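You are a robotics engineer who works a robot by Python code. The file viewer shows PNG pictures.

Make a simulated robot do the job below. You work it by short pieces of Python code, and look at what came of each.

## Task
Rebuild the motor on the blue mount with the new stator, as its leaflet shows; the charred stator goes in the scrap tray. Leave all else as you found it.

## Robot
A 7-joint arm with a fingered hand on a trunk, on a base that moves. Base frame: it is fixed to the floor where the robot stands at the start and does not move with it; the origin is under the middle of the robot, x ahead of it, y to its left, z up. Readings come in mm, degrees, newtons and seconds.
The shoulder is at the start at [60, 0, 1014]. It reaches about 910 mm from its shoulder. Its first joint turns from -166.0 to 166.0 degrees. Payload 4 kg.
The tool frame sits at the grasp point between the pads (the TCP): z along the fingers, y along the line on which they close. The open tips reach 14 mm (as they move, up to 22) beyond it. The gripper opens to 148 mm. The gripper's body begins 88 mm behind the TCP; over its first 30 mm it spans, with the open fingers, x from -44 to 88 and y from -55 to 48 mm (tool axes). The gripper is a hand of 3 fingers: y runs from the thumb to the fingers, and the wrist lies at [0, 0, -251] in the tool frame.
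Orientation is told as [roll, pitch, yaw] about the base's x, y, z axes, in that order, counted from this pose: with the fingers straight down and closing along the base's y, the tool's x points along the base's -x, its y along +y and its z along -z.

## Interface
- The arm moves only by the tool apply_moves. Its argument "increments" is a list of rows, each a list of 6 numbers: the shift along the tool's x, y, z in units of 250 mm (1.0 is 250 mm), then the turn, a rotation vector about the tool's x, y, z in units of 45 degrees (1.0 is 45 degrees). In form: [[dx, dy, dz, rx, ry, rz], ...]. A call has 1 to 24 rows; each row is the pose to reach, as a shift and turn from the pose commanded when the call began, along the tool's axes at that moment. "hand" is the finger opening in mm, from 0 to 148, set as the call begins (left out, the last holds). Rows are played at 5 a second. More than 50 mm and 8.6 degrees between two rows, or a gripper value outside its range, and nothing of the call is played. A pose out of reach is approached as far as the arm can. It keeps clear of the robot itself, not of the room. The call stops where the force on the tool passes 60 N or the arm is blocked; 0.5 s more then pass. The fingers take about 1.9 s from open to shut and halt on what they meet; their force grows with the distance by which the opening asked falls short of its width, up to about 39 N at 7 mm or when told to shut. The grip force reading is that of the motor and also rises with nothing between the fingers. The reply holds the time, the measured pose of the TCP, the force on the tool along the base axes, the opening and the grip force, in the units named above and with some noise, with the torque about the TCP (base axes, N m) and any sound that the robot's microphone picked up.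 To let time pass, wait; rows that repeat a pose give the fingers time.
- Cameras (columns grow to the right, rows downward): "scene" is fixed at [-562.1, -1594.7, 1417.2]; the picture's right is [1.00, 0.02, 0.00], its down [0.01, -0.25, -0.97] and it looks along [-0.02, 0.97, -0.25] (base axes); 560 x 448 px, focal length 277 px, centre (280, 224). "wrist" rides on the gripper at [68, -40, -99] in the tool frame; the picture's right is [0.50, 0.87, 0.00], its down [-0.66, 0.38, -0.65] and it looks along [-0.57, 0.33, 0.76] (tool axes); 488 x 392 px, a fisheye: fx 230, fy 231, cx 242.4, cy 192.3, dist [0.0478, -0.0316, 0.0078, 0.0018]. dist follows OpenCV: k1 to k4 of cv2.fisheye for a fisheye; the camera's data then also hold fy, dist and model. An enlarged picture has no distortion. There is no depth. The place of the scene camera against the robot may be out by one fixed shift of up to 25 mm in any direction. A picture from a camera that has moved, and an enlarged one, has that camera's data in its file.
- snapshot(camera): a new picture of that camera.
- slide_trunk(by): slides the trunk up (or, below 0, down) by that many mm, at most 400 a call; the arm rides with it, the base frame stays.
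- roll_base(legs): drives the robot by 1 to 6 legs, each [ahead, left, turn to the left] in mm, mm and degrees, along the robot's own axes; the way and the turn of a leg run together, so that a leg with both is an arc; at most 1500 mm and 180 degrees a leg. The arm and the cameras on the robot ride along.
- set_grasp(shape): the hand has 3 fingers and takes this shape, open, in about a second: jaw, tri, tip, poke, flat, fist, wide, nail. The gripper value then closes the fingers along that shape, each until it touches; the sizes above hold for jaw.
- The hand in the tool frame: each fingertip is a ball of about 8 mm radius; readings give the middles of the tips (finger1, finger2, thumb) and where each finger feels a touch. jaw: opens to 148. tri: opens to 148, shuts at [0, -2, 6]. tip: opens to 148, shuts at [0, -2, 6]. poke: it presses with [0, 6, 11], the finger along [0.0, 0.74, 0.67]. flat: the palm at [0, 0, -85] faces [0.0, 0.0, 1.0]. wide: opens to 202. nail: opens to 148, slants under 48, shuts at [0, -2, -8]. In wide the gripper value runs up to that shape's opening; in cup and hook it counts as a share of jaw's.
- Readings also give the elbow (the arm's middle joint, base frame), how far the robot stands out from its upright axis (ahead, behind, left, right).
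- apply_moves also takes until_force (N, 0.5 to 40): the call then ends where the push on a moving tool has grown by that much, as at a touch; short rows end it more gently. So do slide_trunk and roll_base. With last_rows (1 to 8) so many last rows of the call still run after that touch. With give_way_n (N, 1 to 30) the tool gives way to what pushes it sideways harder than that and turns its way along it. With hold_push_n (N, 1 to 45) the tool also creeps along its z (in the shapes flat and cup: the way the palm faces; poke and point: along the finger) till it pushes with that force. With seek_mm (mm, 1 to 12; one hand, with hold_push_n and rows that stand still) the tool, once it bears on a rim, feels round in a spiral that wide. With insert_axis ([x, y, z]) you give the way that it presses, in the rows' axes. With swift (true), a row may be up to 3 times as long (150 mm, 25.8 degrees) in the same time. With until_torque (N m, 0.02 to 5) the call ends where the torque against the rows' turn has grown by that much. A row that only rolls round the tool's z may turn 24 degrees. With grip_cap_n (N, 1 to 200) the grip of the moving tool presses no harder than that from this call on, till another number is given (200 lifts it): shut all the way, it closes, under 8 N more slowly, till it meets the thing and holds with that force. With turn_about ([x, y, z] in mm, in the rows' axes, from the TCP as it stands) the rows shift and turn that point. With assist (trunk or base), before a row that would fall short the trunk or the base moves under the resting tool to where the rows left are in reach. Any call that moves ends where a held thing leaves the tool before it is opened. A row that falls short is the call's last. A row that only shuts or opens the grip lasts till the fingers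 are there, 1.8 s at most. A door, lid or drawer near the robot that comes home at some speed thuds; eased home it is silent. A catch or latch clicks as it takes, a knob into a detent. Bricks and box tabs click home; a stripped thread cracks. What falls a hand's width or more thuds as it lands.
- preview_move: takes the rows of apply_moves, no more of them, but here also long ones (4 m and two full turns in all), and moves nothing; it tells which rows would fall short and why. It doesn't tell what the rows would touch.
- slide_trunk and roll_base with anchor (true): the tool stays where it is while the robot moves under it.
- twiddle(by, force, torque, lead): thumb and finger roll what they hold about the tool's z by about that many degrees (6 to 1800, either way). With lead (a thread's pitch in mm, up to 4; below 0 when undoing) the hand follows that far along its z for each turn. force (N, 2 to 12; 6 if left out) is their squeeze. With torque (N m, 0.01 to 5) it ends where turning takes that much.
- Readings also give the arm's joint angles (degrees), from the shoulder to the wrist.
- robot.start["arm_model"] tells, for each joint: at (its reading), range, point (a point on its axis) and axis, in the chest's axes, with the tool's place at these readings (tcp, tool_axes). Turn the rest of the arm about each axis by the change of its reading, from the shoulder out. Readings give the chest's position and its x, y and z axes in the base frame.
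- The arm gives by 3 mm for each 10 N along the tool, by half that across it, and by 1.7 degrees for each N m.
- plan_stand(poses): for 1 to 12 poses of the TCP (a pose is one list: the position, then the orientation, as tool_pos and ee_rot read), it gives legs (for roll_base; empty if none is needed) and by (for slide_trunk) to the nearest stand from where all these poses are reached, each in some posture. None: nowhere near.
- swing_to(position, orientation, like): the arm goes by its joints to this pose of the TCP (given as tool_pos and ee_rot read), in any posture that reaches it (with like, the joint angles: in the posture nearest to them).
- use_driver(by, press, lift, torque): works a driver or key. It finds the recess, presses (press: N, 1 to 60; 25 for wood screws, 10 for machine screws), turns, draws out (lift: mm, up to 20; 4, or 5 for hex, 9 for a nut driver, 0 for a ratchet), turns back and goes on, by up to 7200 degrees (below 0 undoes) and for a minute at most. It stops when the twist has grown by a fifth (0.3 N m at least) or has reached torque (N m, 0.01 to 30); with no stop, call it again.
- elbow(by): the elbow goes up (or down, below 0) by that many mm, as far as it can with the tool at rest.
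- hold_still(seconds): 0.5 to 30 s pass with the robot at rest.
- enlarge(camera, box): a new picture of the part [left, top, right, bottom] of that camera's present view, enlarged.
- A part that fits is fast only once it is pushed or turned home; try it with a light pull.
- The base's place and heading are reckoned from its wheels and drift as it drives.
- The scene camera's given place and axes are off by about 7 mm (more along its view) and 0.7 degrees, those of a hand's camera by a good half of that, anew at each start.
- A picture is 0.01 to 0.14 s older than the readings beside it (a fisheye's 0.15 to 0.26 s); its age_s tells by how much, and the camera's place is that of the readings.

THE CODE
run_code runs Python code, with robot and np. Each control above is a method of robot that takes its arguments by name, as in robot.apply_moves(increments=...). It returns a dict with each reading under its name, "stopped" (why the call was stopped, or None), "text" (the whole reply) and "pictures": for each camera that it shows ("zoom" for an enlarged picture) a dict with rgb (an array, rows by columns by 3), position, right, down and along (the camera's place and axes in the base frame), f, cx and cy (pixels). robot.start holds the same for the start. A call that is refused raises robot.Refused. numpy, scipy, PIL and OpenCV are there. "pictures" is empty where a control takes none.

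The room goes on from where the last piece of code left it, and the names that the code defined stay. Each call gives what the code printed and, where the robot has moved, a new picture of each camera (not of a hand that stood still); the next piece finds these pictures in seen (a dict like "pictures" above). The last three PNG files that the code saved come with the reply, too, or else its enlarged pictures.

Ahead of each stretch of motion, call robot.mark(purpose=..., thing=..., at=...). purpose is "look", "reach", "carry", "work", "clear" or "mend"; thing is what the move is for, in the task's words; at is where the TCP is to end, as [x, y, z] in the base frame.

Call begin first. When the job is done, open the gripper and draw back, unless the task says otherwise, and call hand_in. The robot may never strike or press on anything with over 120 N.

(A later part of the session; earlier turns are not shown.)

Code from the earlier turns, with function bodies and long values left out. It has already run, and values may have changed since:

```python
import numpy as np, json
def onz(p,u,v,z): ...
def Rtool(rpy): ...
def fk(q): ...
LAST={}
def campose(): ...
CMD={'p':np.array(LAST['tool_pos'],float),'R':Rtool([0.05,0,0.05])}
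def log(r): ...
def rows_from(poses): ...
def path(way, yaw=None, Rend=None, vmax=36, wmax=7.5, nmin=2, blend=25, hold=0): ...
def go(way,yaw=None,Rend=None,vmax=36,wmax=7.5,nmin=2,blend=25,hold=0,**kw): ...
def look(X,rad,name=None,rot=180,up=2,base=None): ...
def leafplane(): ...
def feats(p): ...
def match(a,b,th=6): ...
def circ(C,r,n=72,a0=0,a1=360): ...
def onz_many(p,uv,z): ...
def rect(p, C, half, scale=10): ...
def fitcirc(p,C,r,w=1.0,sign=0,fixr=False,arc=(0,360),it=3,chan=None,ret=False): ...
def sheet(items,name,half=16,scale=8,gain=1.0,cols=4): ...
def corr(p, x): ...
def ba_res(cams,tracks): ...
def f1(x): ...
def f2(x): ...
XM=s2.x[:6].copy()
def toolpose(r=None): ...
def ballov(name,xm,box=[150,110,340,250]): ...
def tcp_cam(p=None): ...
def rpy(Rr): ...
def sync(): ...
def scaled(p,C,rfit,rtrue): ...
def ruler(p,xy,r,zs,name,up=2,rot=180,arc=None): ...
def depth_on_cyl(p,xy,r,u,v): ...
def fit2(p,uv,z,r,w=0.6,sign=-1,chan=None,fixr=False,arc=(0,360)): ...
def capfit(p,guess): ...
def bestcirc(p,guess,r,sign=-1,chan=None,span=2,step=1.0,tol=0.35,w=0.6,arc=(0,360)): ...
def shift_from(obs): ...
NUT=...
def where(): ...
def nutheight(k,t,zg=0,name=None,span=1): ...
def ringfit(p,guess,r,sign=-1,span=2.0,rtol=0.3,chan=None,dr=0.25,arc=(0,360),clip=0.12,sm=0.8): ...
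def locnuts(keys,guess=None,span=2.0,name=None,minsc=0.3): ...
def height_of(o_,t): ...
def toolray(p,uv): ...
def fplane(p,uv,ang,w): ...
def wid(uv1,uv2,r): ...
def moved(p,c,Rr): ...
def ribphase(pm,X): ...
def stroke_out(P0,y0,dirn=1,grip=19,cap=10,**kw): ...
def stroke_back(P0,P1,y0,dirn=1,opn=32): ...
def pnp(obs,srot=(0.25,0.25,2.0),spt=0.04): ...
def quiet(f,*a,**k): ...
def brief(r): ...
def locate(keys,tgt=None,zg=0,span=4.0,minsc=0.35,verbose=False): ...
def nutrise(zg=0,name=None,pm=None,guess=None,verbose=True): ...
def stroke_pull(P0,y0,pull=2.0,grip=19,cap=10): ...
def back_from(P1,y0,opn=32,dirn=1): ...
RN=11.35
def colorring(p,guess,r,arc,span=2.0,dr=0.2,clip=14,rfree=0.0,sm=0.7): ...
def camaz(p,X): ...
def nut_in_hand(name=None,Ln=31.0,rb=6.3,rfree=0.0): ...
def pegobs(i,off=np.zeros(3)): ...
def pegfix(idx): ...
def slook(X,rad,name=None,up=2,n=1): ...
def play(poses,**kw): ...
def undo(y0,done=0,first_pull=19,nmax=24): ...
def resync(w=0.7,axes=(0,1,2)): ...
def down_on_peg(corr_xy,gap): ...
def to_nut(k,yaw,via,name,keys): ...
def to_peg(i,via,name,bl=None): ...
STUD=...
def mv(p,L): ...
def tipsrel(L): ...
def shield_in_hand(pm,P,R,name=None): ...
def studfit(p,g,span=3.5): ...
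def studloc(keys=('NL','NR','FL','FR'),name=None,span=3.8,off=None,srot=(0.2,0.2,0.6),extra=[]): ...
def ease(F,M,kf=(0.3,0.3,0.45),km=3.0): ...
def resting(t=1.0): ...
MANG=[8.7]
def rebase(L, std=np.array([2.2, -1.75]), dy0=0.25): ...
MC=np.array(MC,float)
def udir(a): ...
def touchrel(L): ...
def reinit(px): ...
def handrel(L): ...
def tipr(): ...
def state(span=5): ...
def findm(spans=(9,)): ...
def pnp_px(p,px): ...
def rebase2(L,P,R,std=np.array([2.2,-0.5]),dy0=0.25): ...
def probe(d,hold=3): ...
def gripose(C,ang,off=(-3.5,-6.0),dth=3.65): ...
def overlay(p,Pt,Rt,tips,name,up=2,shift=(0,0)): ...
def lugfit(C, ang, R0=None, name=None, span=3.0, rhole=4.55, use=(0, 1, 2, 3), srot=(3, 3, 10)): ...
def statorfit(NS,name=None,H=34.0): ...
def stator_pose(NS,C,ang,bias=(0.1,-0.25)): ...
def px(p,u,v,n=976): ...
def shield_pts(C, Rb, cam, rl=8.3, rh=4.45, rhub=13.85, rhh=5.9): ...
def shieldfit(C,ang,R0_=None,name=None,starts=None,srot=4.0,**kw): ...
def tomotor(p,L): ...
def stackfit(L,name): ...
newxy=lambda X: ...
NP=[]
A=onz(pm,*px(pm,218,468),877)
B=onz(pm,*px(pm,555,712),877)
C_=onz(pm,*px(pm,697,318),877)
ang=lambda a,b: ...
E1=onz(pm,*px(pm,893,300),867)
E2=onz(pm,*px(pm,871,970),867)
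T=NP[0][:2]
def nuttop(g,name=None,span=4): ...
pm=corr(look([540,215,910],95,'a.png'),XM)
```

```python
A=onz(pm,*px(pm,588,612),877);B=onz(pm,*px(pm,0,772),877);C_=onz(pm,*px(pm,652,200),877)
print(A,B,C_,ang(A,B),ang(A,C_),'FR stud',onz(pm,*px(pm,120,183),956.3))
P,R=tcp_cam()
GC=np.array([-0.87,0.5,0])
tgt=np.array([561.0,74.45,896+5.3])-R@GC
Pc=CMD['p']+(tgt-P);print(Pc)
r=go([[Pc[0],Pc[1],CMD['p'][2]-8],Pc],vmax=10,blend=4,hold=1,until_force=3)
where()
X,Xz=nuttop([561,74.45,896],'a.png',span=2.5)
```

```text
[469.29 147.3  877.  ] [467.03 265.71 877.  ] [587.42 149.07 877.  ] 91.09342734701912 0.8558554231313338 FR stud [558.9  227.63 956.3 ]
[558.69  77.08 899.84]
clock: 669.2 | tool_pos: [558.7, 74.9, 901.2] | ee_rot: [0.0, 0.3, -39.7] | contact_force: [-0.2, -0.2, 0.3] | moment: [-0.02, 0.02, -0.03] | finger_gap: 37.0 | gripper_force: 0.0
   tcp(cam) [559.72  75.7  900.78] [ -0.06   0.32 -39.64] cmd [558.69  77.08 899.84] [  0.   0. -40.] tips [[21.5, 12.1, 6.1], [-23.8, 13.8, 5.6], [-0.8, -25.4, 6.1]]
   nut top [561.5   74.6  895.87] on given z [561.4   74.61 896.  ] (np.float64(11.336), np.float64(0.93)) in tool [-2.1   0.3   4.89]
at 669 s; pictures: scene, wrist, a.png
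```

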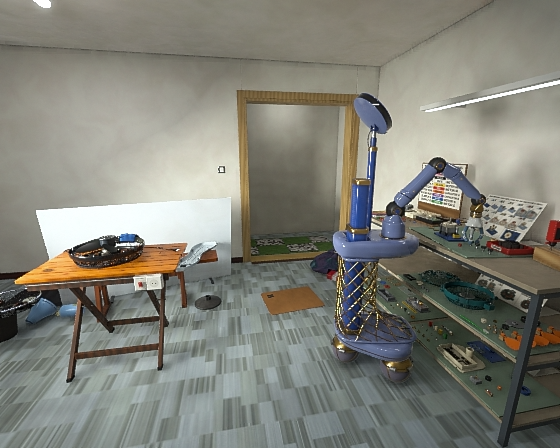

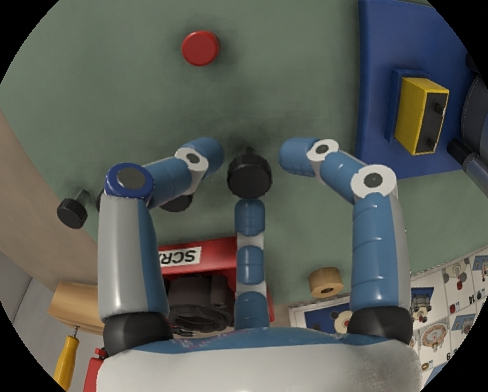

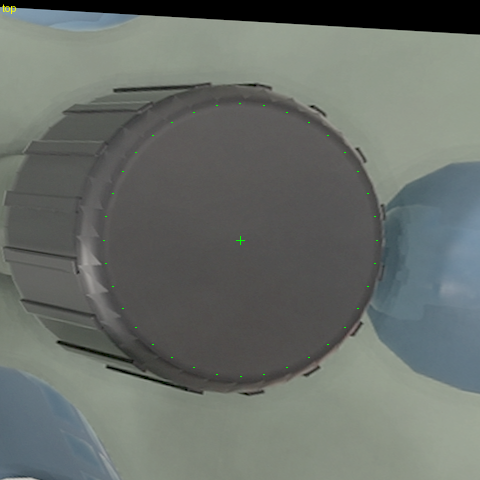

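```python
def pick_nut(X,name,stud):
    P,R=tcp_cam();P0=CMD['p']+(X+[0,0,5.4]-R@GC-P);Rn=CMD['R'].copy()
    r=play([(P0,Rn)]*3,hand=19,grip_cap_n=10)
    if r['stopped'] or not 19.3<r['finger_gap']<28: print('CHECK grip');return False
    robot.mark(purpose='carry',thing=name,at=[float(stud[0]),float(stud[1]),984])
    r=play([(P0+[0,0,z],Rn) for z in (3,9,17)],until_force=5)
    if r['stopped'] or not 19.3<r['finger_gap']<28: print('CHECK lift');return False
    return True
T=np.array([492.5,231.0])
if pick_nut(X,'first thumb nut',T):
    r=go([[*CMD['p'][:2],975],[510,180,1018],[*T,1018],[*T,1003]],yaw=-5,blend=[45,40,10],hold=1)
    where()
    top,bot,pm=nut_in_hand('b.png')
    p=look([*T,960],45,'a.png')
```

```text
clock: 670.3 | tool_pos: [561.3, 74.8, 901.1] | ee_rot: [0.0, 0.3, -39.7] | contact_force: [0.9, -0.4, 0.2] | mean force: [0.36, -0.06, 0.38] | moment: [0.0, 0.01, 0.0] | finger_gap: 26.2 | gripper_force: 6.7 | touch: [[10.5, 5.4, 5.0], [-10.3, 6.5, 4.7], [0.0, -13.0, 4.9]]
clock: 671.4 | tool_pos: [560.0, 74.2, 919.6] | ee_rot: [0.1, 0.3, -39.7] | contact_force: [-0.4, 0.3, -0.7] | moment: [-0.01, 0.0, 0.0] | finger_gap: 26.0 | gripper_force: 6.8 | touch: [[11.6, 5.4, 4.8], [-11.1, 5.9, 4.7], [0.2, -13.5, 5.5]]
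clock: 673.6 | tool_pos: [492.3, 231.0, 1004.5] | ee_rot: [-0.1, 0.3, -4.5] | contact_force: [0.9, 0.0, -0.3] | moment: [-0.01, -0.03, 0.02] | finger_gap: 26.1 | gripper_force: 6.6 | touch: [[11.1, 6.0, 5.4], [-10.8, 5.8, 4.5], [-0.1, -13.0, 5.0]]
   tcp(cam) [ 492.39  228.47 1005.71] [ 0.07  0.12 -4.47] cmd [ 492.5  231.  1003. ] [ 0.  0. -5.] tips [[16.3, 9.9, 4.8], [-15.9, 8.5, 5.5], [0.2, -18.6, 5.2]]
   nut top in tool [ 0.94 -0.97  1.89] 0.99 bottom in tool [ 0.13 -0.14 32.89] 6.3 0.86
at 674 s; pictures: scene, wrist, b.png, a.png
```

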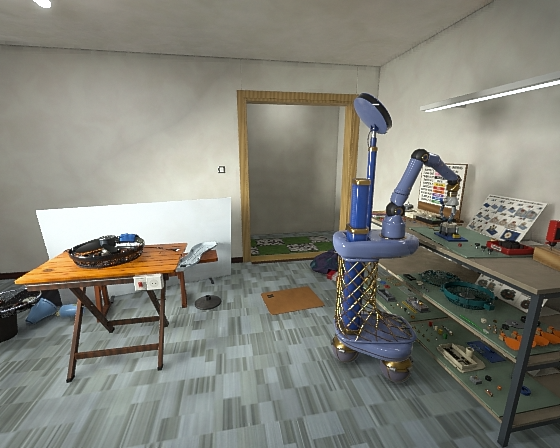

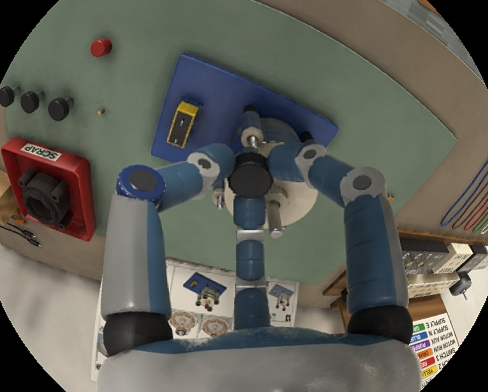

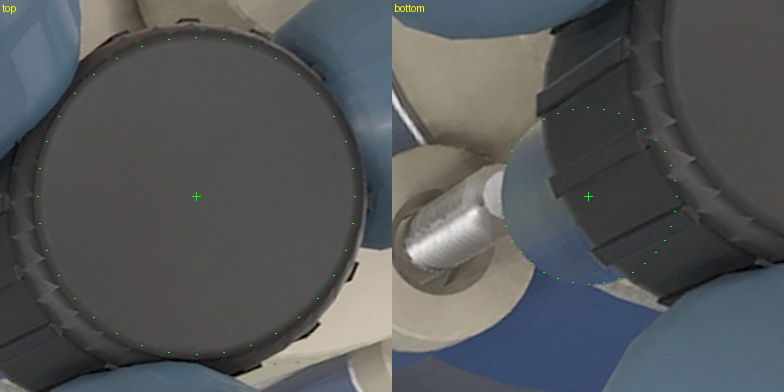

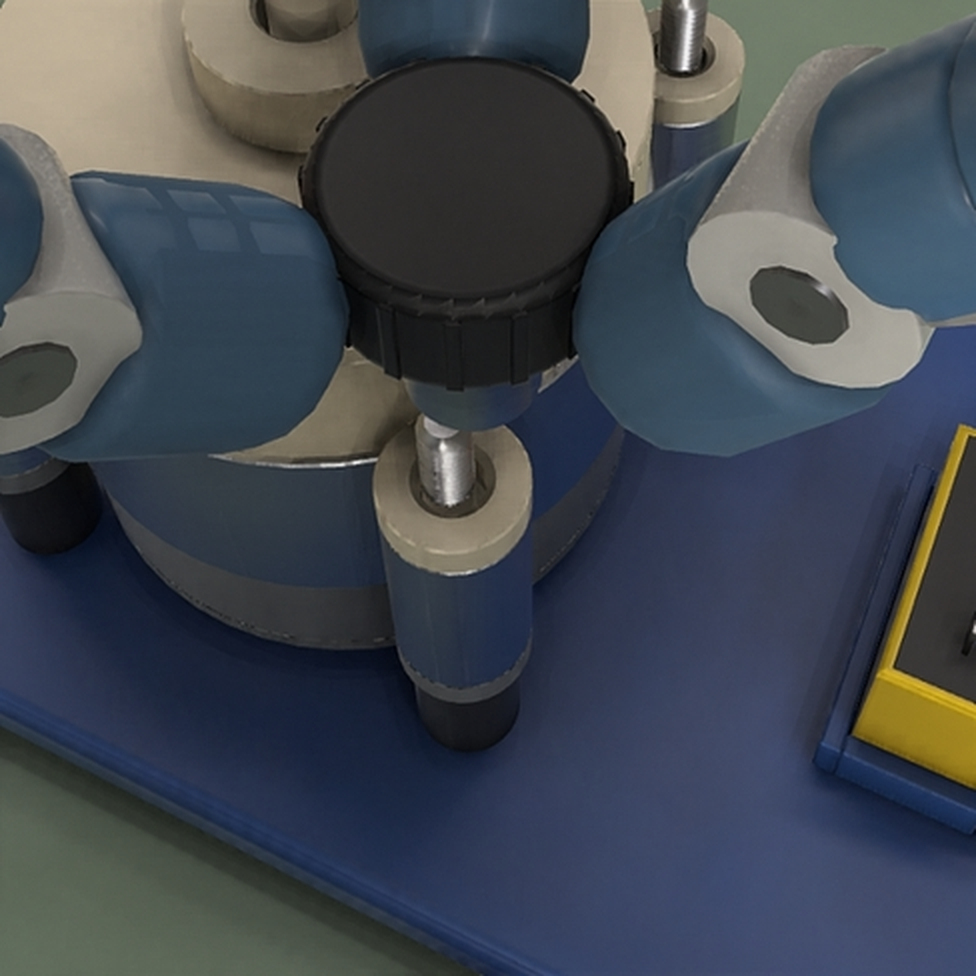

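```python
pm=corr(p,XM);P,R=tcp_cam()
g=onz(pm,*px(pm,443,420),956.3);print(g)
q=corr(look(g,10),XM);az=camaz(q,g)
b=colorring(q,g,1.9,(az-100,az+70),span=1.2,dr=0.18,clip=20);print('NR stud',b)
lg=colorring(q:=corr(look(np.r_[g[:2],943.3],14),XM),np.r_[g[:2],943.3],8.3,(az-120,az+120),span=2);print('lug',lg)
w=campose()
gF=onz(corr(w,XM),220,205,956.3);gS=onz(corr(w,XM),277,234,1000);print(gF,gS)
qF=corr(look(gF,14),XM);bF=studfit(qF,gF,4);qS=corr(look(gS,14),XM);bS=colorring(qS,gS,3.85,(0,354),span=3,rfree=0.1);print(bF,bS)
sheet([('NR',q,b[0],1.9),('lug',q,lg[0],(8.3,4.55)),('FR',qF,bF[0],1.9),('shaft',qS,bS[0],bS[1])],'a.png',half=10,scale=14,gain=1.2)
```

```text
[494.54 233.51 956.3 ]
NR stud (array([494.28, 233.4 , 956.3 ]), np.float64(1.9), np.float64(0.91))
lug (array([494.57, 232.99, 943.3 ]), np.float64(8.3), np.float64(0.88))
[558.45 232.55 956.3 ] [ 527.79  267.25 1000.  ]
(array([562.11, 233.98, 956.3 ]), 1.9, np.float64(0.96)) (array([ 528.9 ,  267.39, 1000.  ]), np.float64(4.011), np.float64(1.0))
at 674 s; pictures: a.png
```

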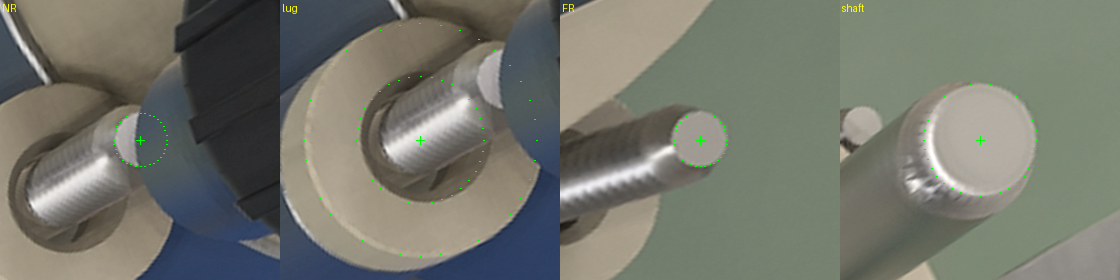

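```python
def setmotor(c,a):
    MC[:]=c;MANG[0]=a
    for k,t in (('FL',45),('NL',135),('NR',225),('FR',315)):
        STUD[k]=np.r_[np.array(c)+48.1*udir(t+a)[:2],956.3];NUT[k]=np.r_[STUD[k][:2],974.3]
setmotor([528.1,267.75],0.5);print(STUD)
def onto_stud(S,inb,zend=981.5):
    P,R=tcp_cam();B=P+R@np.array(inb);d=np.r_[(S-B)[:2],0];P0=CMD['p'].copy();Rn=CMD['R'].copy();gap=B[2]-956.3;print('   shift',d,'gap',gap)
    tot=P[2]-zend
    poses=[(P0+0.7*d-[0,0,0.25*gap],Rn),(P0+d-[0,0,0.55*gap],Rn)]+[(P0+d-[0,0,z],Rn) for z in np.linspace(0.85*gap,tot,6)]
    r=play(poses,until_force=3);where();return r
r=onto_stud(STUD['NR'],[-1.5,0.8,36.2])
h=nutrise(4,'a.png')
```

```text
{'FL': array([561.81, 302.06, 956.3 ]), 'NL': array([493.79, 301.46, 956.3 ]), 'NR': array([494.39, 233.44, 956.3 ]), 'FR': array([562.41, 234.04, 956.3 ])}
   shift [0.51 4.24 0.  ] gap 13.204759364344227
clock: 675.9 | tool_pos: [494.9, 232.9, 982.5] | ee_rot: [0.0, 0.2, -4.6] | contact_force: [2.6, 1.0, -1.5] | moment: [0.01, -0.03, 0.02] | finger_gap: 26.0 | gripper_force: 8.3 | touch: [[9.9, 7.8, 4.9], [-12.9, 5.8, 5.4], [-0.5, -13.6, 5.1]] | stopped in row 8: the force on the tool changed by as much as was asked; the commanded pose now lies on the row's line, as far along as the tool got
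   tcp(cam) [493.48 234.71 982.56] [ 0.22 -0.01 -4.56] cmd [493.01 235.24 981.33] [ 0.  0. -5.] tips [[16.3, 8.9, 5.5], [-17.2, 8.9, 4.5], [0.2, -18.6, 5.2]]
   top-to-lug 41.25 nut-tcp [ 1.22  0.13 -4.04] r 11.366 0.99
at 676 s; pictures: scene, wrist, a.png
```

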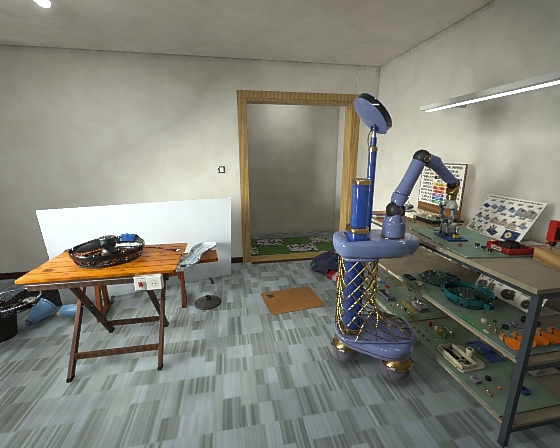

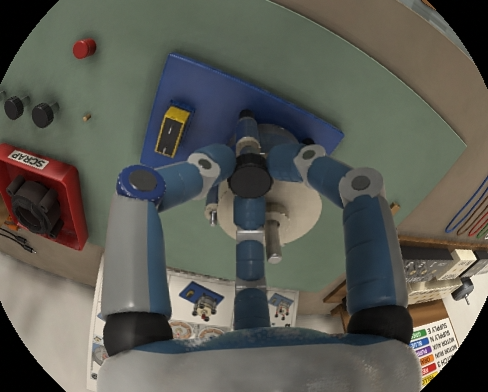

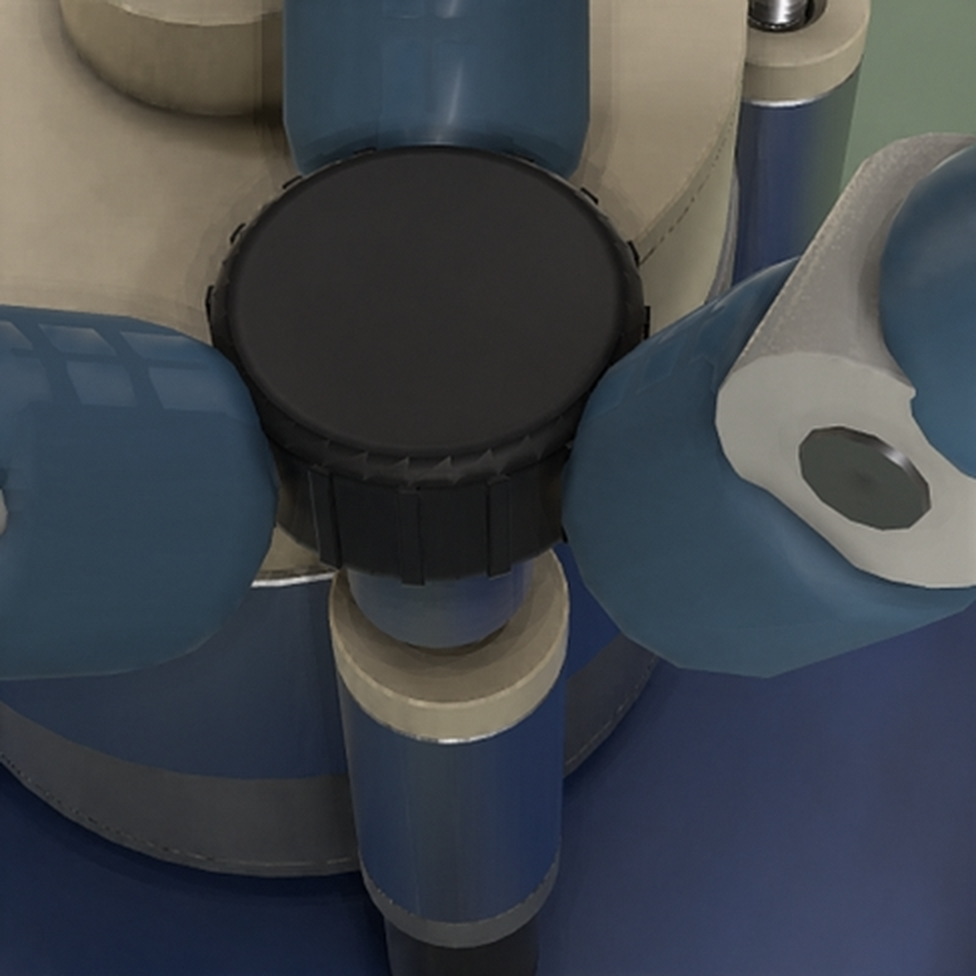

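```python
def screw(y0,n0,n1,dz=0.16,first=False,h0=4.2,every=3):
    P0=CMD['p'].copy()
    for n in range(n0,n1+1):
        if first and n==n0:
            F=np.array(LAST['contact_force']);P0=P0+np.r_[np.clip(0.12*F[:2],-0.4,0.4),0]
            r=quiet(play,[(P0-[0,0,0.5],Rtool([0,0,y0-y])) for y in (14,38,62,76)])
        else: r=quiet(stroke_out,P0,y0,-1)
        a=brief(r);F=np.array(r['contact_force'])
        if r['stopped'] or np.linalg.norm(F[:2])>8 or not 19.3<r['finger_gap']<28 or r['gripper_force']<3:
            print(n,a,r.get('touch'),'CHECK');return 'check'
        if abs(r['moment'][2])>0.11:
            print(n,a,'torque rises');return 'snug'
        P0=P0+np.r_[np.clip(0.08*F[:2],-0.3,0.3),-dz]
        r=quiet(back_from,P0,y0,32,-1)
        if n%every==0 or n==n1:
            h,dd,sc=nutrise(h0-0.21*n,verbose=False);print(n,a,'| h %.2f'%h,dd,sc,brief(r))
        else: print(n,a)
        if r['stopped'] or np.linalg.norm(r['contact_force'])>4:
            print(n,'back',brief(r),'CHECK');return 'check'
    return 'more'
robot.mark(purpose='work',thing='first thumb nut',at=[494,234,980])
print(screw(-5,1,4,first=True,every=1))
h=nutrise(3.4,'a.png')
```

```text
1 F[2.9, -1.3, 0.8] M0.02 gap 26.3 g 10.0 z 982.0   | h 41.00 [ 1.23  1.05 -4.7 ] 1.0 F[-0.9, -0.3, -0.4] M-0.03 gap 30.8 g 0.0 z 982.4  
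2 F[2.3, 0.3, -0.5] M0.07 gap 26.3 g 9.8 z 980.8   | h 41.05 [ 1.41  0.62 -4.85] 0.99 F[0.0, -0.1, 0.1] M0.04 gap 32.1 g 0.0 z 982.5  
3 F[0.2, 1.4, -0.8] M0.04 gap 25.7 g 9.9 z 981.5   | h 40.60 [ 1.27  0.08 -4.56] 0.99 F[0.3, 0.5, -0.5] M0.0 gap 33.6 g 0.2 z 981.3  
4 F[3.0, 1.8, 0.4] M0.03 gap 25.4 g 10.0 z 981.6   | h 40.55 [ 1.23  0.03 -4.76] 0.99 F[-0.1, -0.4, 0.4] M0.02 gap 30.9 g 0.1 z 981.9  
more
   top-to-lug 40.55 nut-tcp [ 1.24  0.05 -4.79] r 11.414 0.99
at 691 s; pictures: scene, wrist, a.png
```

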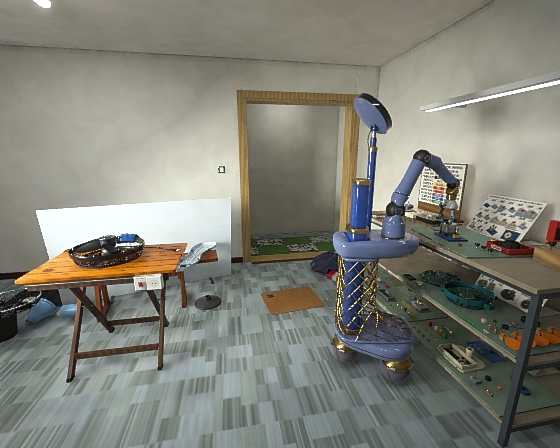

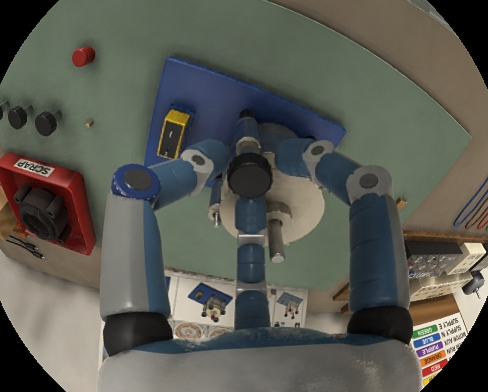

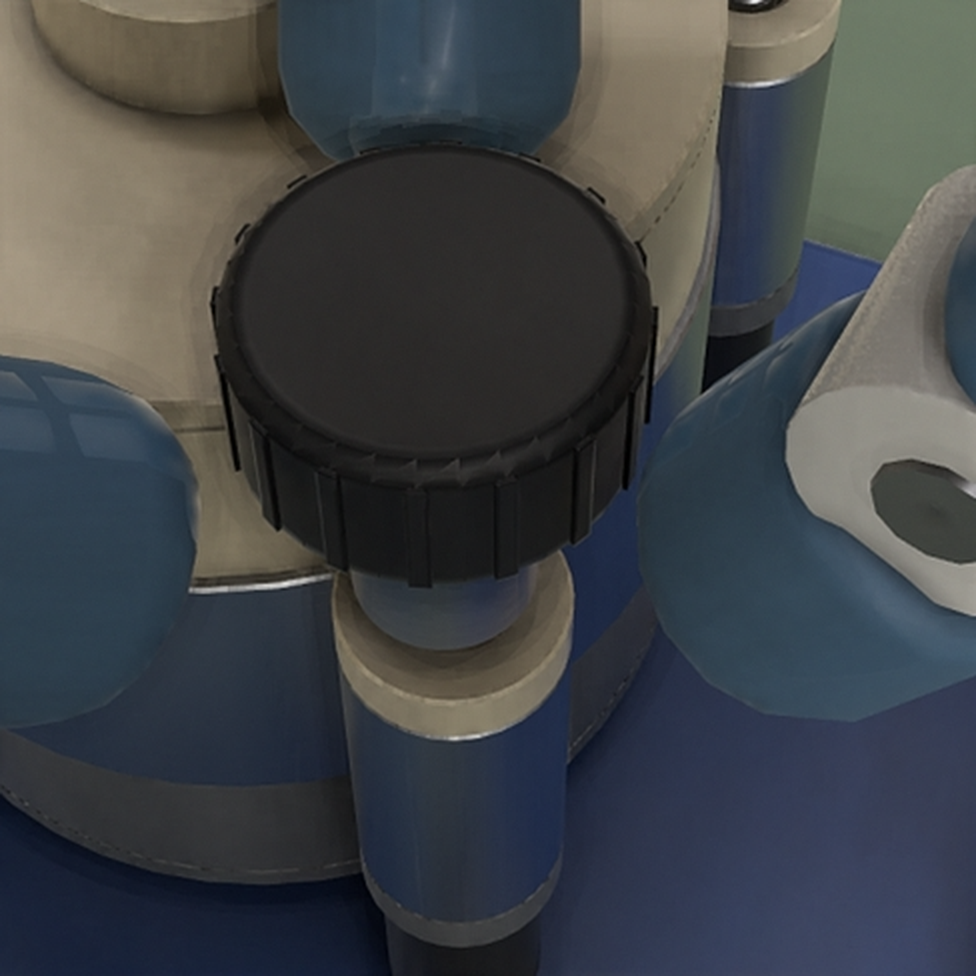

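```python
res=screw(-5,5,22,dz=0.13,every=3);print(res)
where()
```

```text
5 F[2.0, 0.9, 0.6] M0.02 gap 22.9 g 7.1 z 981.1  
6 F[1.3, -1.3, -0.2] M0.0 gap 23.7 g 6.7 z 980.6   | h 39.90 [ 0.54  0.3  -4.7 ] 0.99 F[0.6, -0.2, -0.3] M0.02 gap 32.4 g 0.1 z 980.8  
7 F[-0.8, -0.8, 0.0] M0.08 gap 24.7 g 7.1 z 980.1  
8 F[-0.1, -0.1, 0.9] M0.04 gap 23.3 g 10.7 z 980.1  
9 F[0.3, -1.0, -0.9] M0.03 gap 23.7 g 9.7 z 981.0   | h 39.30 [ 0.76  0.47 -4.77] 0.99 F[0.0, 0.1, 0.5] M0.02 gap 32.3 g 0.0 z 980.8  
10 F[-0.3, 0.0, 0.1] M0.02 gap 24.1 g 9.8 z 980.4  
11 F[1.7, 0.7, 0.3] M0.02 gap 25.3 g 7.3 z 979.3  
12 F[-1.1, -0.2, -0.4] M0.04 gap 25.5 g 6.9 z 980.1   | h 38.50 [ 0.12  0.57 -4.67] 0.99 F[0.1, 0.1, 0.0] M-0.03 gap 31.8 g 0.1 z 980.1  
13 F[0.9, -0.6, -1.0] M0.03 gap 22.9 g 10.0 z 979.7  
14 F[0.1, 1.6, 0.8] M0.06 gap 25.5 g 9.8 z 978.4  
15 F[1.9, 0.0, 0.6] M0.03 gap 25.2 g 9.9 z 979.7   | h 38.00 [ 0.57  0.64 -5.75] 0.99 F[-0.6, 0.6, -0.5] M0.01 gap 31.3 g 0.1 z 980.3  
16 F[0.0, -0.3, -0.2] M0.02 gap 23.6 g 7.3 z 979.7  
17 F[-0.6, -0.2, 0.1] M0.02 gap 23.7 g 7.0 z 979.1  
18 F[-0.5, -0.8, 0.6] M0.0 gap 24.0 g 6.7 z 978.8   | h 37.70 [ 0.45  0.12 -6.59] 0.99 F[-0.5, 0.6, -0.8] M0.0 gap 33.2 g 0.1 z 979.1  
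19 F[1.0, -0.1, 0.1] M0.06 gap 24.4 g 8.7 z 980.4  
20 F[0.1, 0.5, 11.3] M0.0 gap 22.2 g 10.1 z 983.1  
21 F[-1.8, -2.0, 0.3] M0.08 gap 23.5 g 9.7 z 980.4   | h 37.10 [ 0.47  1.   -5.33] 0.99 F[0.3, 0.5, -0.2] M0.01 gap 32.0 g 0.1 z 979.7  
22 F[-0.8, 3.1, -0.2] M0.19 gap 23.8 g 9.9 z 979.8   torque rises
snug
   tcp(cam) [494.94 234.69 979.57] [ -0.19   0.08 -80.57] cmd [494.32 235.24 978.48] [  0.   0. -81.] tips [[16.8, 5.9, 4.1], [-13.9, 11.8, 5.0], [-0.1, -17.5, 4.6]]
at 764 s; pictures: scene, wrist, 2680_zoom.png, 2701_zoom.png, 2722_zoom.png
```

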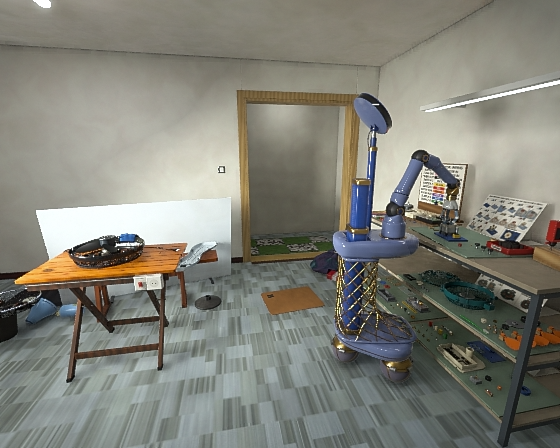

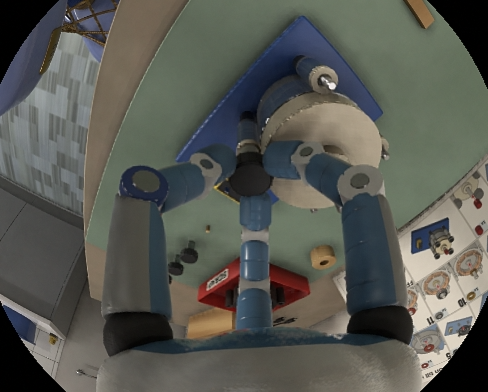

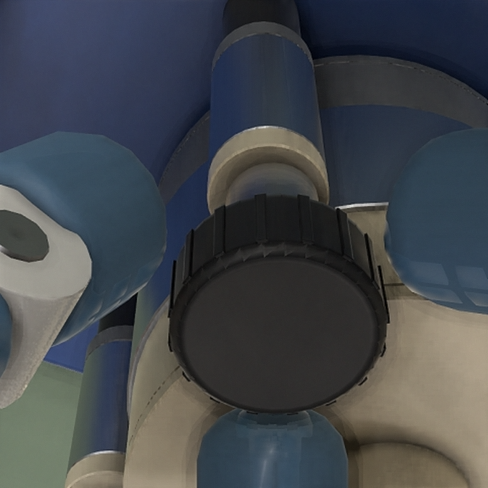

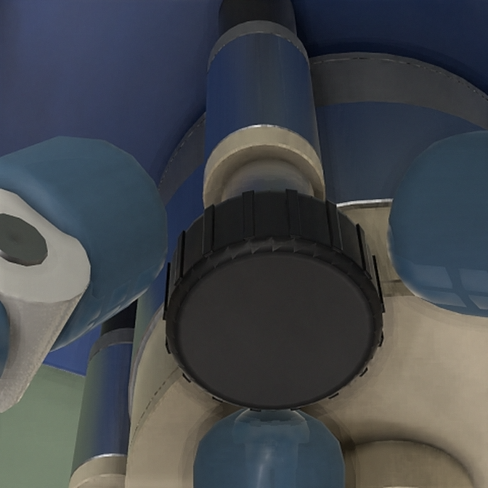

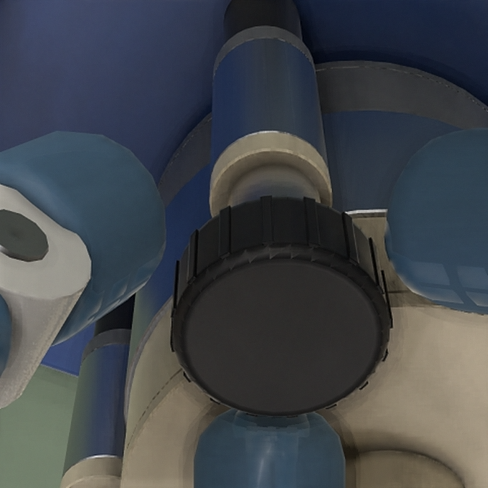

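```python
def tighten(y0,back=60,cap=18,tq=0.38,grip=13):
    Pc=CMD['p'].copy();F=np.array(LAST['contact_force']);P1=Pc+np.r_[np.clip(0.08*F[:2],-0.3,0.3),0];ye=rpy(CMD['R'])[2];ys=y0-76+back
    n=max(2,int(np.ceil((ys-ye)/22)))
    r=quiet(play,[(Pc,Rtool([0,0,ye]))]+[(P1,Rtool([0,0,y])) for y in np.linspace(ye,ys,n+1)[1:]],hand=32);print('back',brief(r))
    if r['stopped']: return r
    h,dd,sc=nutrise(0,verbose=True)
    r=quiet(play,[(P1,Rtool([0,0,ys-y])) for y in [0,0]+list(np.arange(6,back+1,6))],hand=grip,grip_cap_n=cap,until_torque=tq)
    print('tight',brief(r),r['ee_rot'],'turned',round(ys-r['ee_rot'][2],1),r['moment'],r.get('touch'))
    return r
r=tighten(-5)
print(r['text'])
```

```text
back F[-0.1, -0.2, -1.0] M-0.04 gap 31.5 g 0.1 z 980.0  
   top-to-lug 37.10 nut-tcp [ 0.38  0.23 -6.13] r 11.22 0.99
tight F[2.9, -0.3, 0.1] M0.38 gap 22.2 g 18.4 z 978.7  stopped in row 11: the torque grew by the amount asked; the commanded pose is now the measured one [-0.4, 0.1, -67.2] turned 46.2 [-0.01, 0.03, 0.38] [[10.7, 5.8, 6.1], [-10.6, 7.5, 5.2], [-0.2, -13.7, 5.2]]
clock: 771.1
tool_pos: [494.6, 233.1, 978.7]
ee_rot: [-0.4, 0.1, -67.2]
contact_force: [2.9, -0.3, 0.1]
moment: [-0.01, 0.03, 0.38]
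finger_gap: 22.2
gripper_force: 18.4
shape: jaw
fingertips: [[15.4, 8.2, 6.0], [-15.0, 10.1, 4.6], [-0.4, -17.9, 4.5]]
touch: [[10.7, 5.8, 6.1], [-10.6, 7.5, 5.2], [-0.2, -13.7, 5.2]]
joint angles: [-10.4, 16.9, 6.6, 109.9, -2.3, 53.6, -4.6]
elbow: [228.2, 147.1, 1396.2]
joints allow a turn about the tool's z of: [230.0, -220.0]
trunk travel left (down, up): [-518.0, 72.0]
robot x, y, heading: [36.0, 116.8, 0.4]
stands out: [510.0, 328.0, 337.0, 301.0]
chest position: [38.4, 118.7, 1082.0]
chest axes: [[1.0, 0.0028, -0.0005], [-0.0028, 1.0, -0.0001], [0.0005, 0.0001, 1.0]]
stopped in row 11: the torque grew by the amount asked; the commanded pose is now the measured one
at 771 s; pictures: scene, wrist, 2733_zoom.png
```

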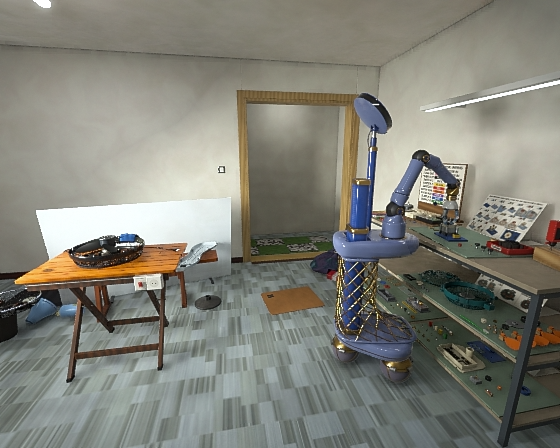

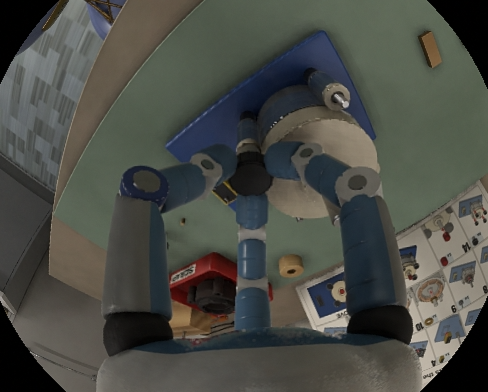

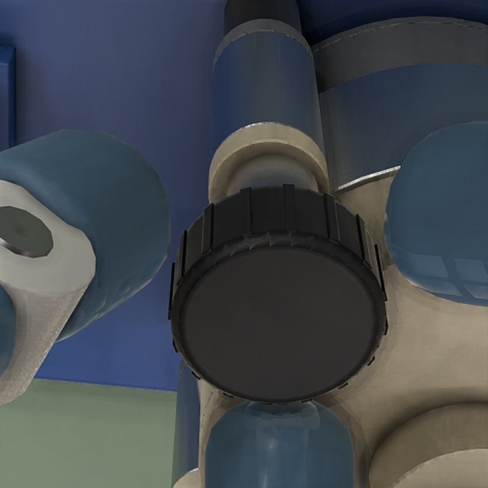

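```python
def leave_and_reach(T,yaw,name,via,zs=929,prev='thumb nut',zup=1020):
    P0=CMD['p'].copy();Rn=CMD['R'].copy()
    robot.mark(purpose='clear',thing=prev,at=[float(P0[0]),float(P0[1]),zup])
    r=play([(P0,Rn)]+[(np.r_[P0[:2],P0[2]+f*(zup-P0[2])],Rn) for f in (0.2,0.65,1)],hand=37)
    if r['stopped']: return False
    robot.mark(purpose='reach',thing=name,at=[float(T[0]),float(T[1]),902])
    r=go(via+[[*T,985],[*T,zs]],yaw=yaw,vmax=38,blend=[45]*len(via)+[30],hold=1);where()
    return not r['stopped']
if leave_and_reach([564.0,26.0],-66,'second thumb nut',[[520,150,1020]],prev='first thumb nut'):
    X,Xz=nuttop([565,24.7,896],'a.png')
```

```text
clock: 773.2 | tool_pos: [493.5, 232.8, 1020.5] | ee_rot: [-0.4, 0.0, -67.8] | contact_force: [-0.4, 0.2, 0.0] | moment: [-0.02, 0.04, 0.04] | finger_gap: 38.2 | gripper_force: 0.2
clock: 775.6 | tool_pos: [561.6, 21.6, 928.4] | ee_rot: [-0.4, 0.0, -66.9] | contact_force: [0.6, -0.7, -1.0] | moment: [0.0, -0.01, 0.01] | finger_gap: 38.2 | gripper_force: 0.1
   tcp(cam) [562.05  22.42 928.63] [ -0.23   0.01 -66.86] cmd [564.  26. 929.] [  0.   0. -66.] tips [[23.3, 13.4, 6.2], [-22.7, 14.3, 5.8], [0.5, -26.0, 6.0]]
   nut top [565.49  24.75 893.95] on given z [564.4   25.39 896.  ] (np.float64(11.175), np.float64(0.97)) in tool [ 0.78  4.22 34.66]
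at 776 s; pictures: scene, wrist, a.png
```

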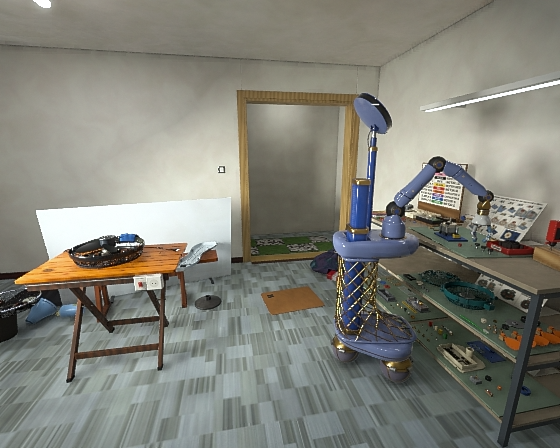

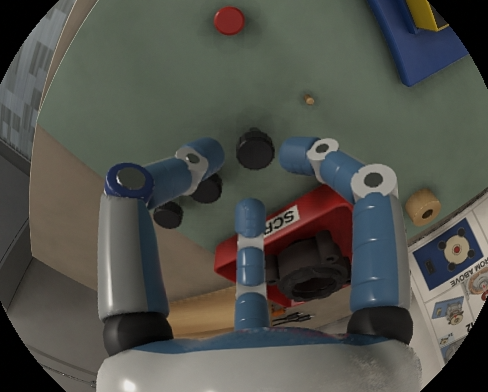

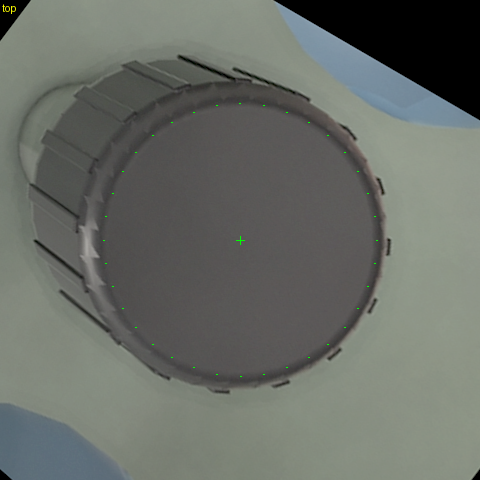

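```python
def fullsync():
    P,R=tcp_cam();e=(rpy(R)+np.array(LAST['ee_rot']))/2
    CMD['R']=Rtool(e-[-0.05,0.22,0.42]);CMD['p']=(P+np.array(LAST['tool_pos']))/2+[-0.3,0.5,-0.3]
def down_to_nut(Xz,yaw,z=895.7):
    P,R=tcp_cam();tgt=np.r_[Xz[:2],z+5.4]-R@GC
    Pc=CMD['p']+(tgt-P)
    r=go([[Pc[0],Pc[1],CMD['p'][2]-8],Pc],yaw=yaw,vmax=10,blend=4,hold=1,until_force=3);where()
    if r['stopped']: return None
    X,Xz2=nuttop(np.r_[Xz[:2],z],'b.png',span=2.5)
    return (X+Xz2)/2
fullsync()
X=down_to_nut(Xz+[0.2,-0.1,0],-66)
T=STUD['FL'][:2]+[0.5,0]
if X is not None and pick_nut(X,'second thumb nut',T):
    r=go([[*CMD['p'][:2],975],[572,190,1022],[*T,1022],[*T,1007]],yaw=-66,blend=[45,40,10],hold=1)
    where()
    top,bot,pm=nut_in_hand('b.png')
    p=look([*T,960],45,'a.png')
```

```text
clock: 777.4 | tool_pos: [562.5, 25.9, 901.5] | ee_rot: [-0.2, 0.5, -65.3] | contact_force: [0.5, -0.7, 0.1] | moment: [-0.02, 0.0, 0.0] | finger_gap: 38.2 | gripper_force: 0.1
   tcp(cam) [563.44  27.08 902.3 ] [ -0.19   0.49 -65.25] cmd [563.28  25.98 900.69] [  0.   0. -66.] tips [[23.3, 13.4, 6.2], [-22.7, 14.3, 5.8], [0.5, -26.0, 6.0]]
   nut top [564.8   24.83 896.8 ] on given z [565.54  24.37 895.7 ] (np.float64(11.47), np.float64(0.97)) in tool [-2.66  0.31  5.47]
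clock: 778.5 | tool_pos: [563.9, 24.4, 901.6] | ee_rot: [-0.1, 0.5, -65.3] | contact_force: [0.3, -0.7, -0.8] | mean force: [0.58, -0.28, 0.19] | moment: [-0.04, -0.05, -0.01] | finger_gap: 26.3 | gripper_force: 7.0 | touch: [[11.4, 6.0, 6.4], [-10.8, 6.8, 5.7], [0.6, -14.8, 4.8]]
clock: 779.6 | tool_pos: [564.0, 24.4, 918.8] | ee_rot: [-0.1, 0.5, -65.3] | contact_force: [-0.8, -0.1, 0.0] | moment: [0.01, -0.03, -0.03] | finger_gap: 26.5 | gripper_force: 7.6 | touch: [[10.5, 6.7, 4.4], [-10.6, 7.3, 4.6], [1.5, -14.2, 4.7]]
clock: 782.3 | tool_pos: [559.8, 302.1, 1009.5] | ee_rot: [-0.3, 0.5, -65.3] | contact_force: [-0.9, -0.1, -0.2] | moment: [0.0, -0.02, 0.01] | finger_gap: 25.2 | gripper_force: 6.9 | touch: [[11.3, 7.0, 5.4], [-11.0, 6.6, 6.6], [2.3, -12.9, 5.0]]
   tcp(cam) [ 558.9   303.65 1010.06] [ -0.2    0.35 -65.16] cmd [ 562.31  302.06 1007.  ] [  0.   0. -66.] tips [[15.9, 9.6, 4.6], [-16.0, 9.2, 4.9], [0.1, -19.8, 5.0]]
   nut top in tool [0.22 0.02 4.04] 0.98 bottom in tool [-0.2   0.77 35.03] 6.3 0.96
at 782 s; pictures: scene, wrist, b.png, a.png
```

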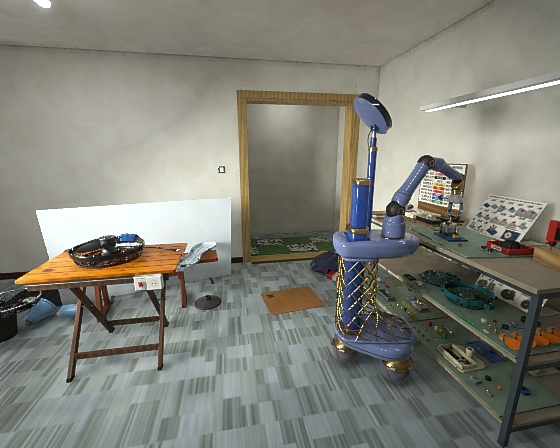

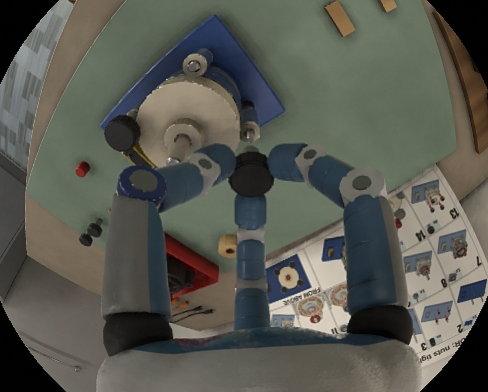

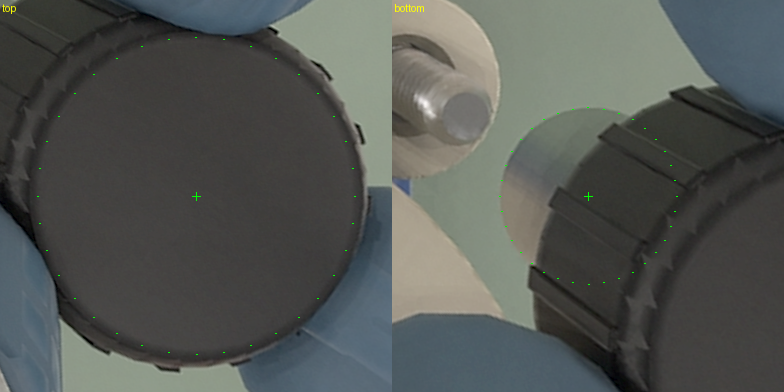

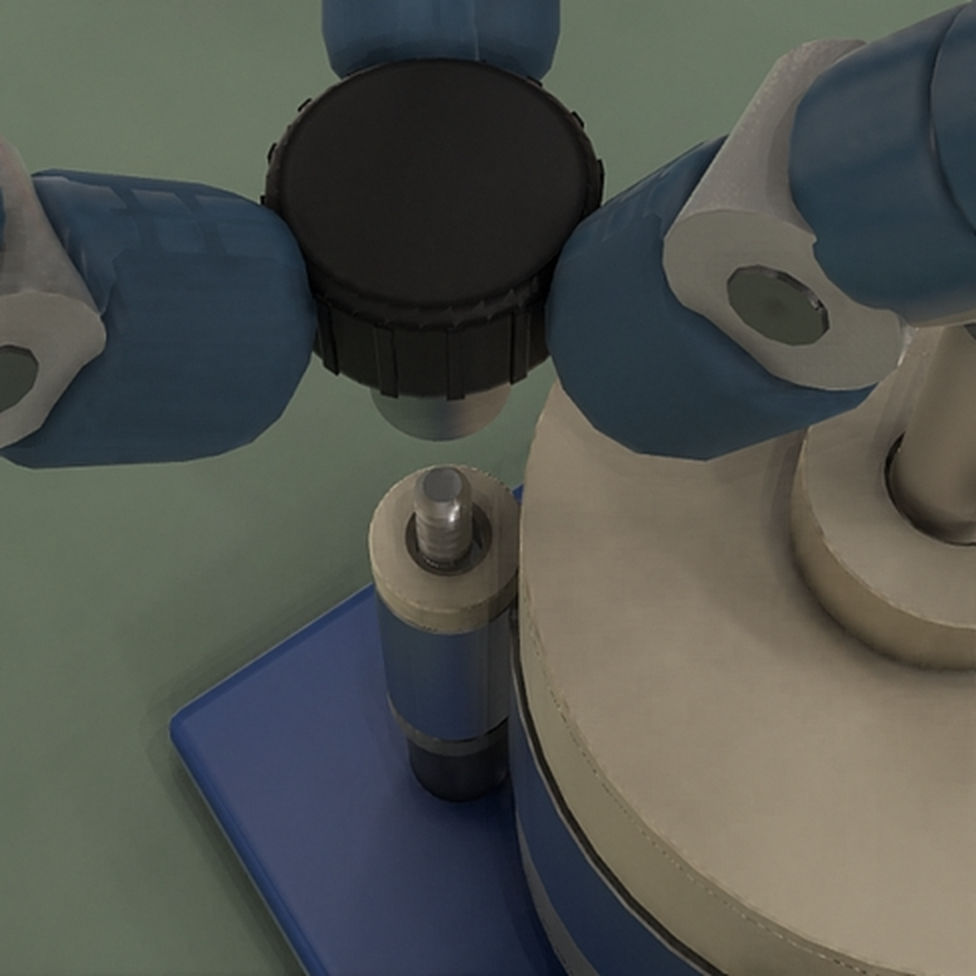

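```python
def studs_seen(keys,off=(0,0,0),span=5,name='a.png'):
    out={};it=[]
    for k in keys:
        g=STUD[k]+off;q=corr(look(g,12),XM);b=studfit(q,g,span);out[k]=b[0];it.append((k+' %.2f'%b[2],q,b[0],1.9));print('  ',k,b[0],b[2])
    sheet(it,name,half=7,scale=18)
    if len(keys)>1:
        a,b=out[keys[0]],out[keys[1]];d0=np.linalg.norm((STUD[keys[0]]-STUD[keys[1]])[:2]);s=d0/np.linalg.norm(a-b);o=q['position']
        print('   scale',s,'dz',(1-s)*(o[2]-956.3),'scaled',o+(a-o)*s,'angle change',(ang(a,b)-ang(STUD[keys[0]],STUD[keys[1]])+180)%360-180)
    return out
S=studs_seen(['FL','NL'],off=(-2,0,0))
P,R=tcp_cam();print(P+R@[-0.8,1.1,36.2])
```

```text
FL [559.22 304.72 956.3 ] 0.67
   NL [493.26 304.11 956.3 ] 0.74
   scale 1.0312684145835662 dz -4.765079938790736 scaled [561.36 303.47 951.53] angle change 0.02984796872888751
[560.03 303.53 973.85]
at 782 s; pictures: a.png
```

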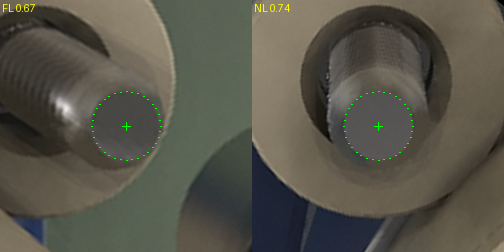

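```python
it=[];lg={}
for k in ('FL','NL'):
    g=np.r_[S[k][:2],943.3];q=corr(look(g,14),XM);az=camaz(q,g)
    b=colorring(q,g,8.3,(az-130,az+130),span=2,rfree=0.15);b2=colorring(q,b[0],4.55,(az-130,az+130),span=0.6,rfree=0.1);lg[k]=b[0];print(k,b,b2);it.append((k,q,b[0],(b[1],4.55)))
print(np.linalg.norm(lg['FL']-lg['NL']))
sheet(it,'a.png',half=11,scale=18)
SF6=shieldfit([526.5,270,959],45.5,name='b.png',srot=0.3)
print(XM)
```

```text
FL (array([559.66, 304.24, 943.3 ]), np.float64(8.229), np.float64(0.89)) (array([559.81, 303.93, 943.3 ]), np.float64(4.577), np.float64(0.99))
NL (array([493.28, 304.01, 943.3 ]), np.float64(8.445), np.float64(1.0)) (array([493.45, 303.5 , 943.3 ]), np.float64(4.532), np.float64(1.0))
66.37696744309683
   shield top [527.45 268.77 956.48] [ 0.03 -0.35 45.3 ] in tool [-18.76 -43.01  53.61] score 5.27 [0.63, 0.65, 0.52, 0.75, 0.67, 0.77, 0.74, 0.51, 0.28, 0.22]
[-4.8  -1.57 -1.33  0.08  0.21  0.17]
at 782 s; pictures: a.png, b.png
```

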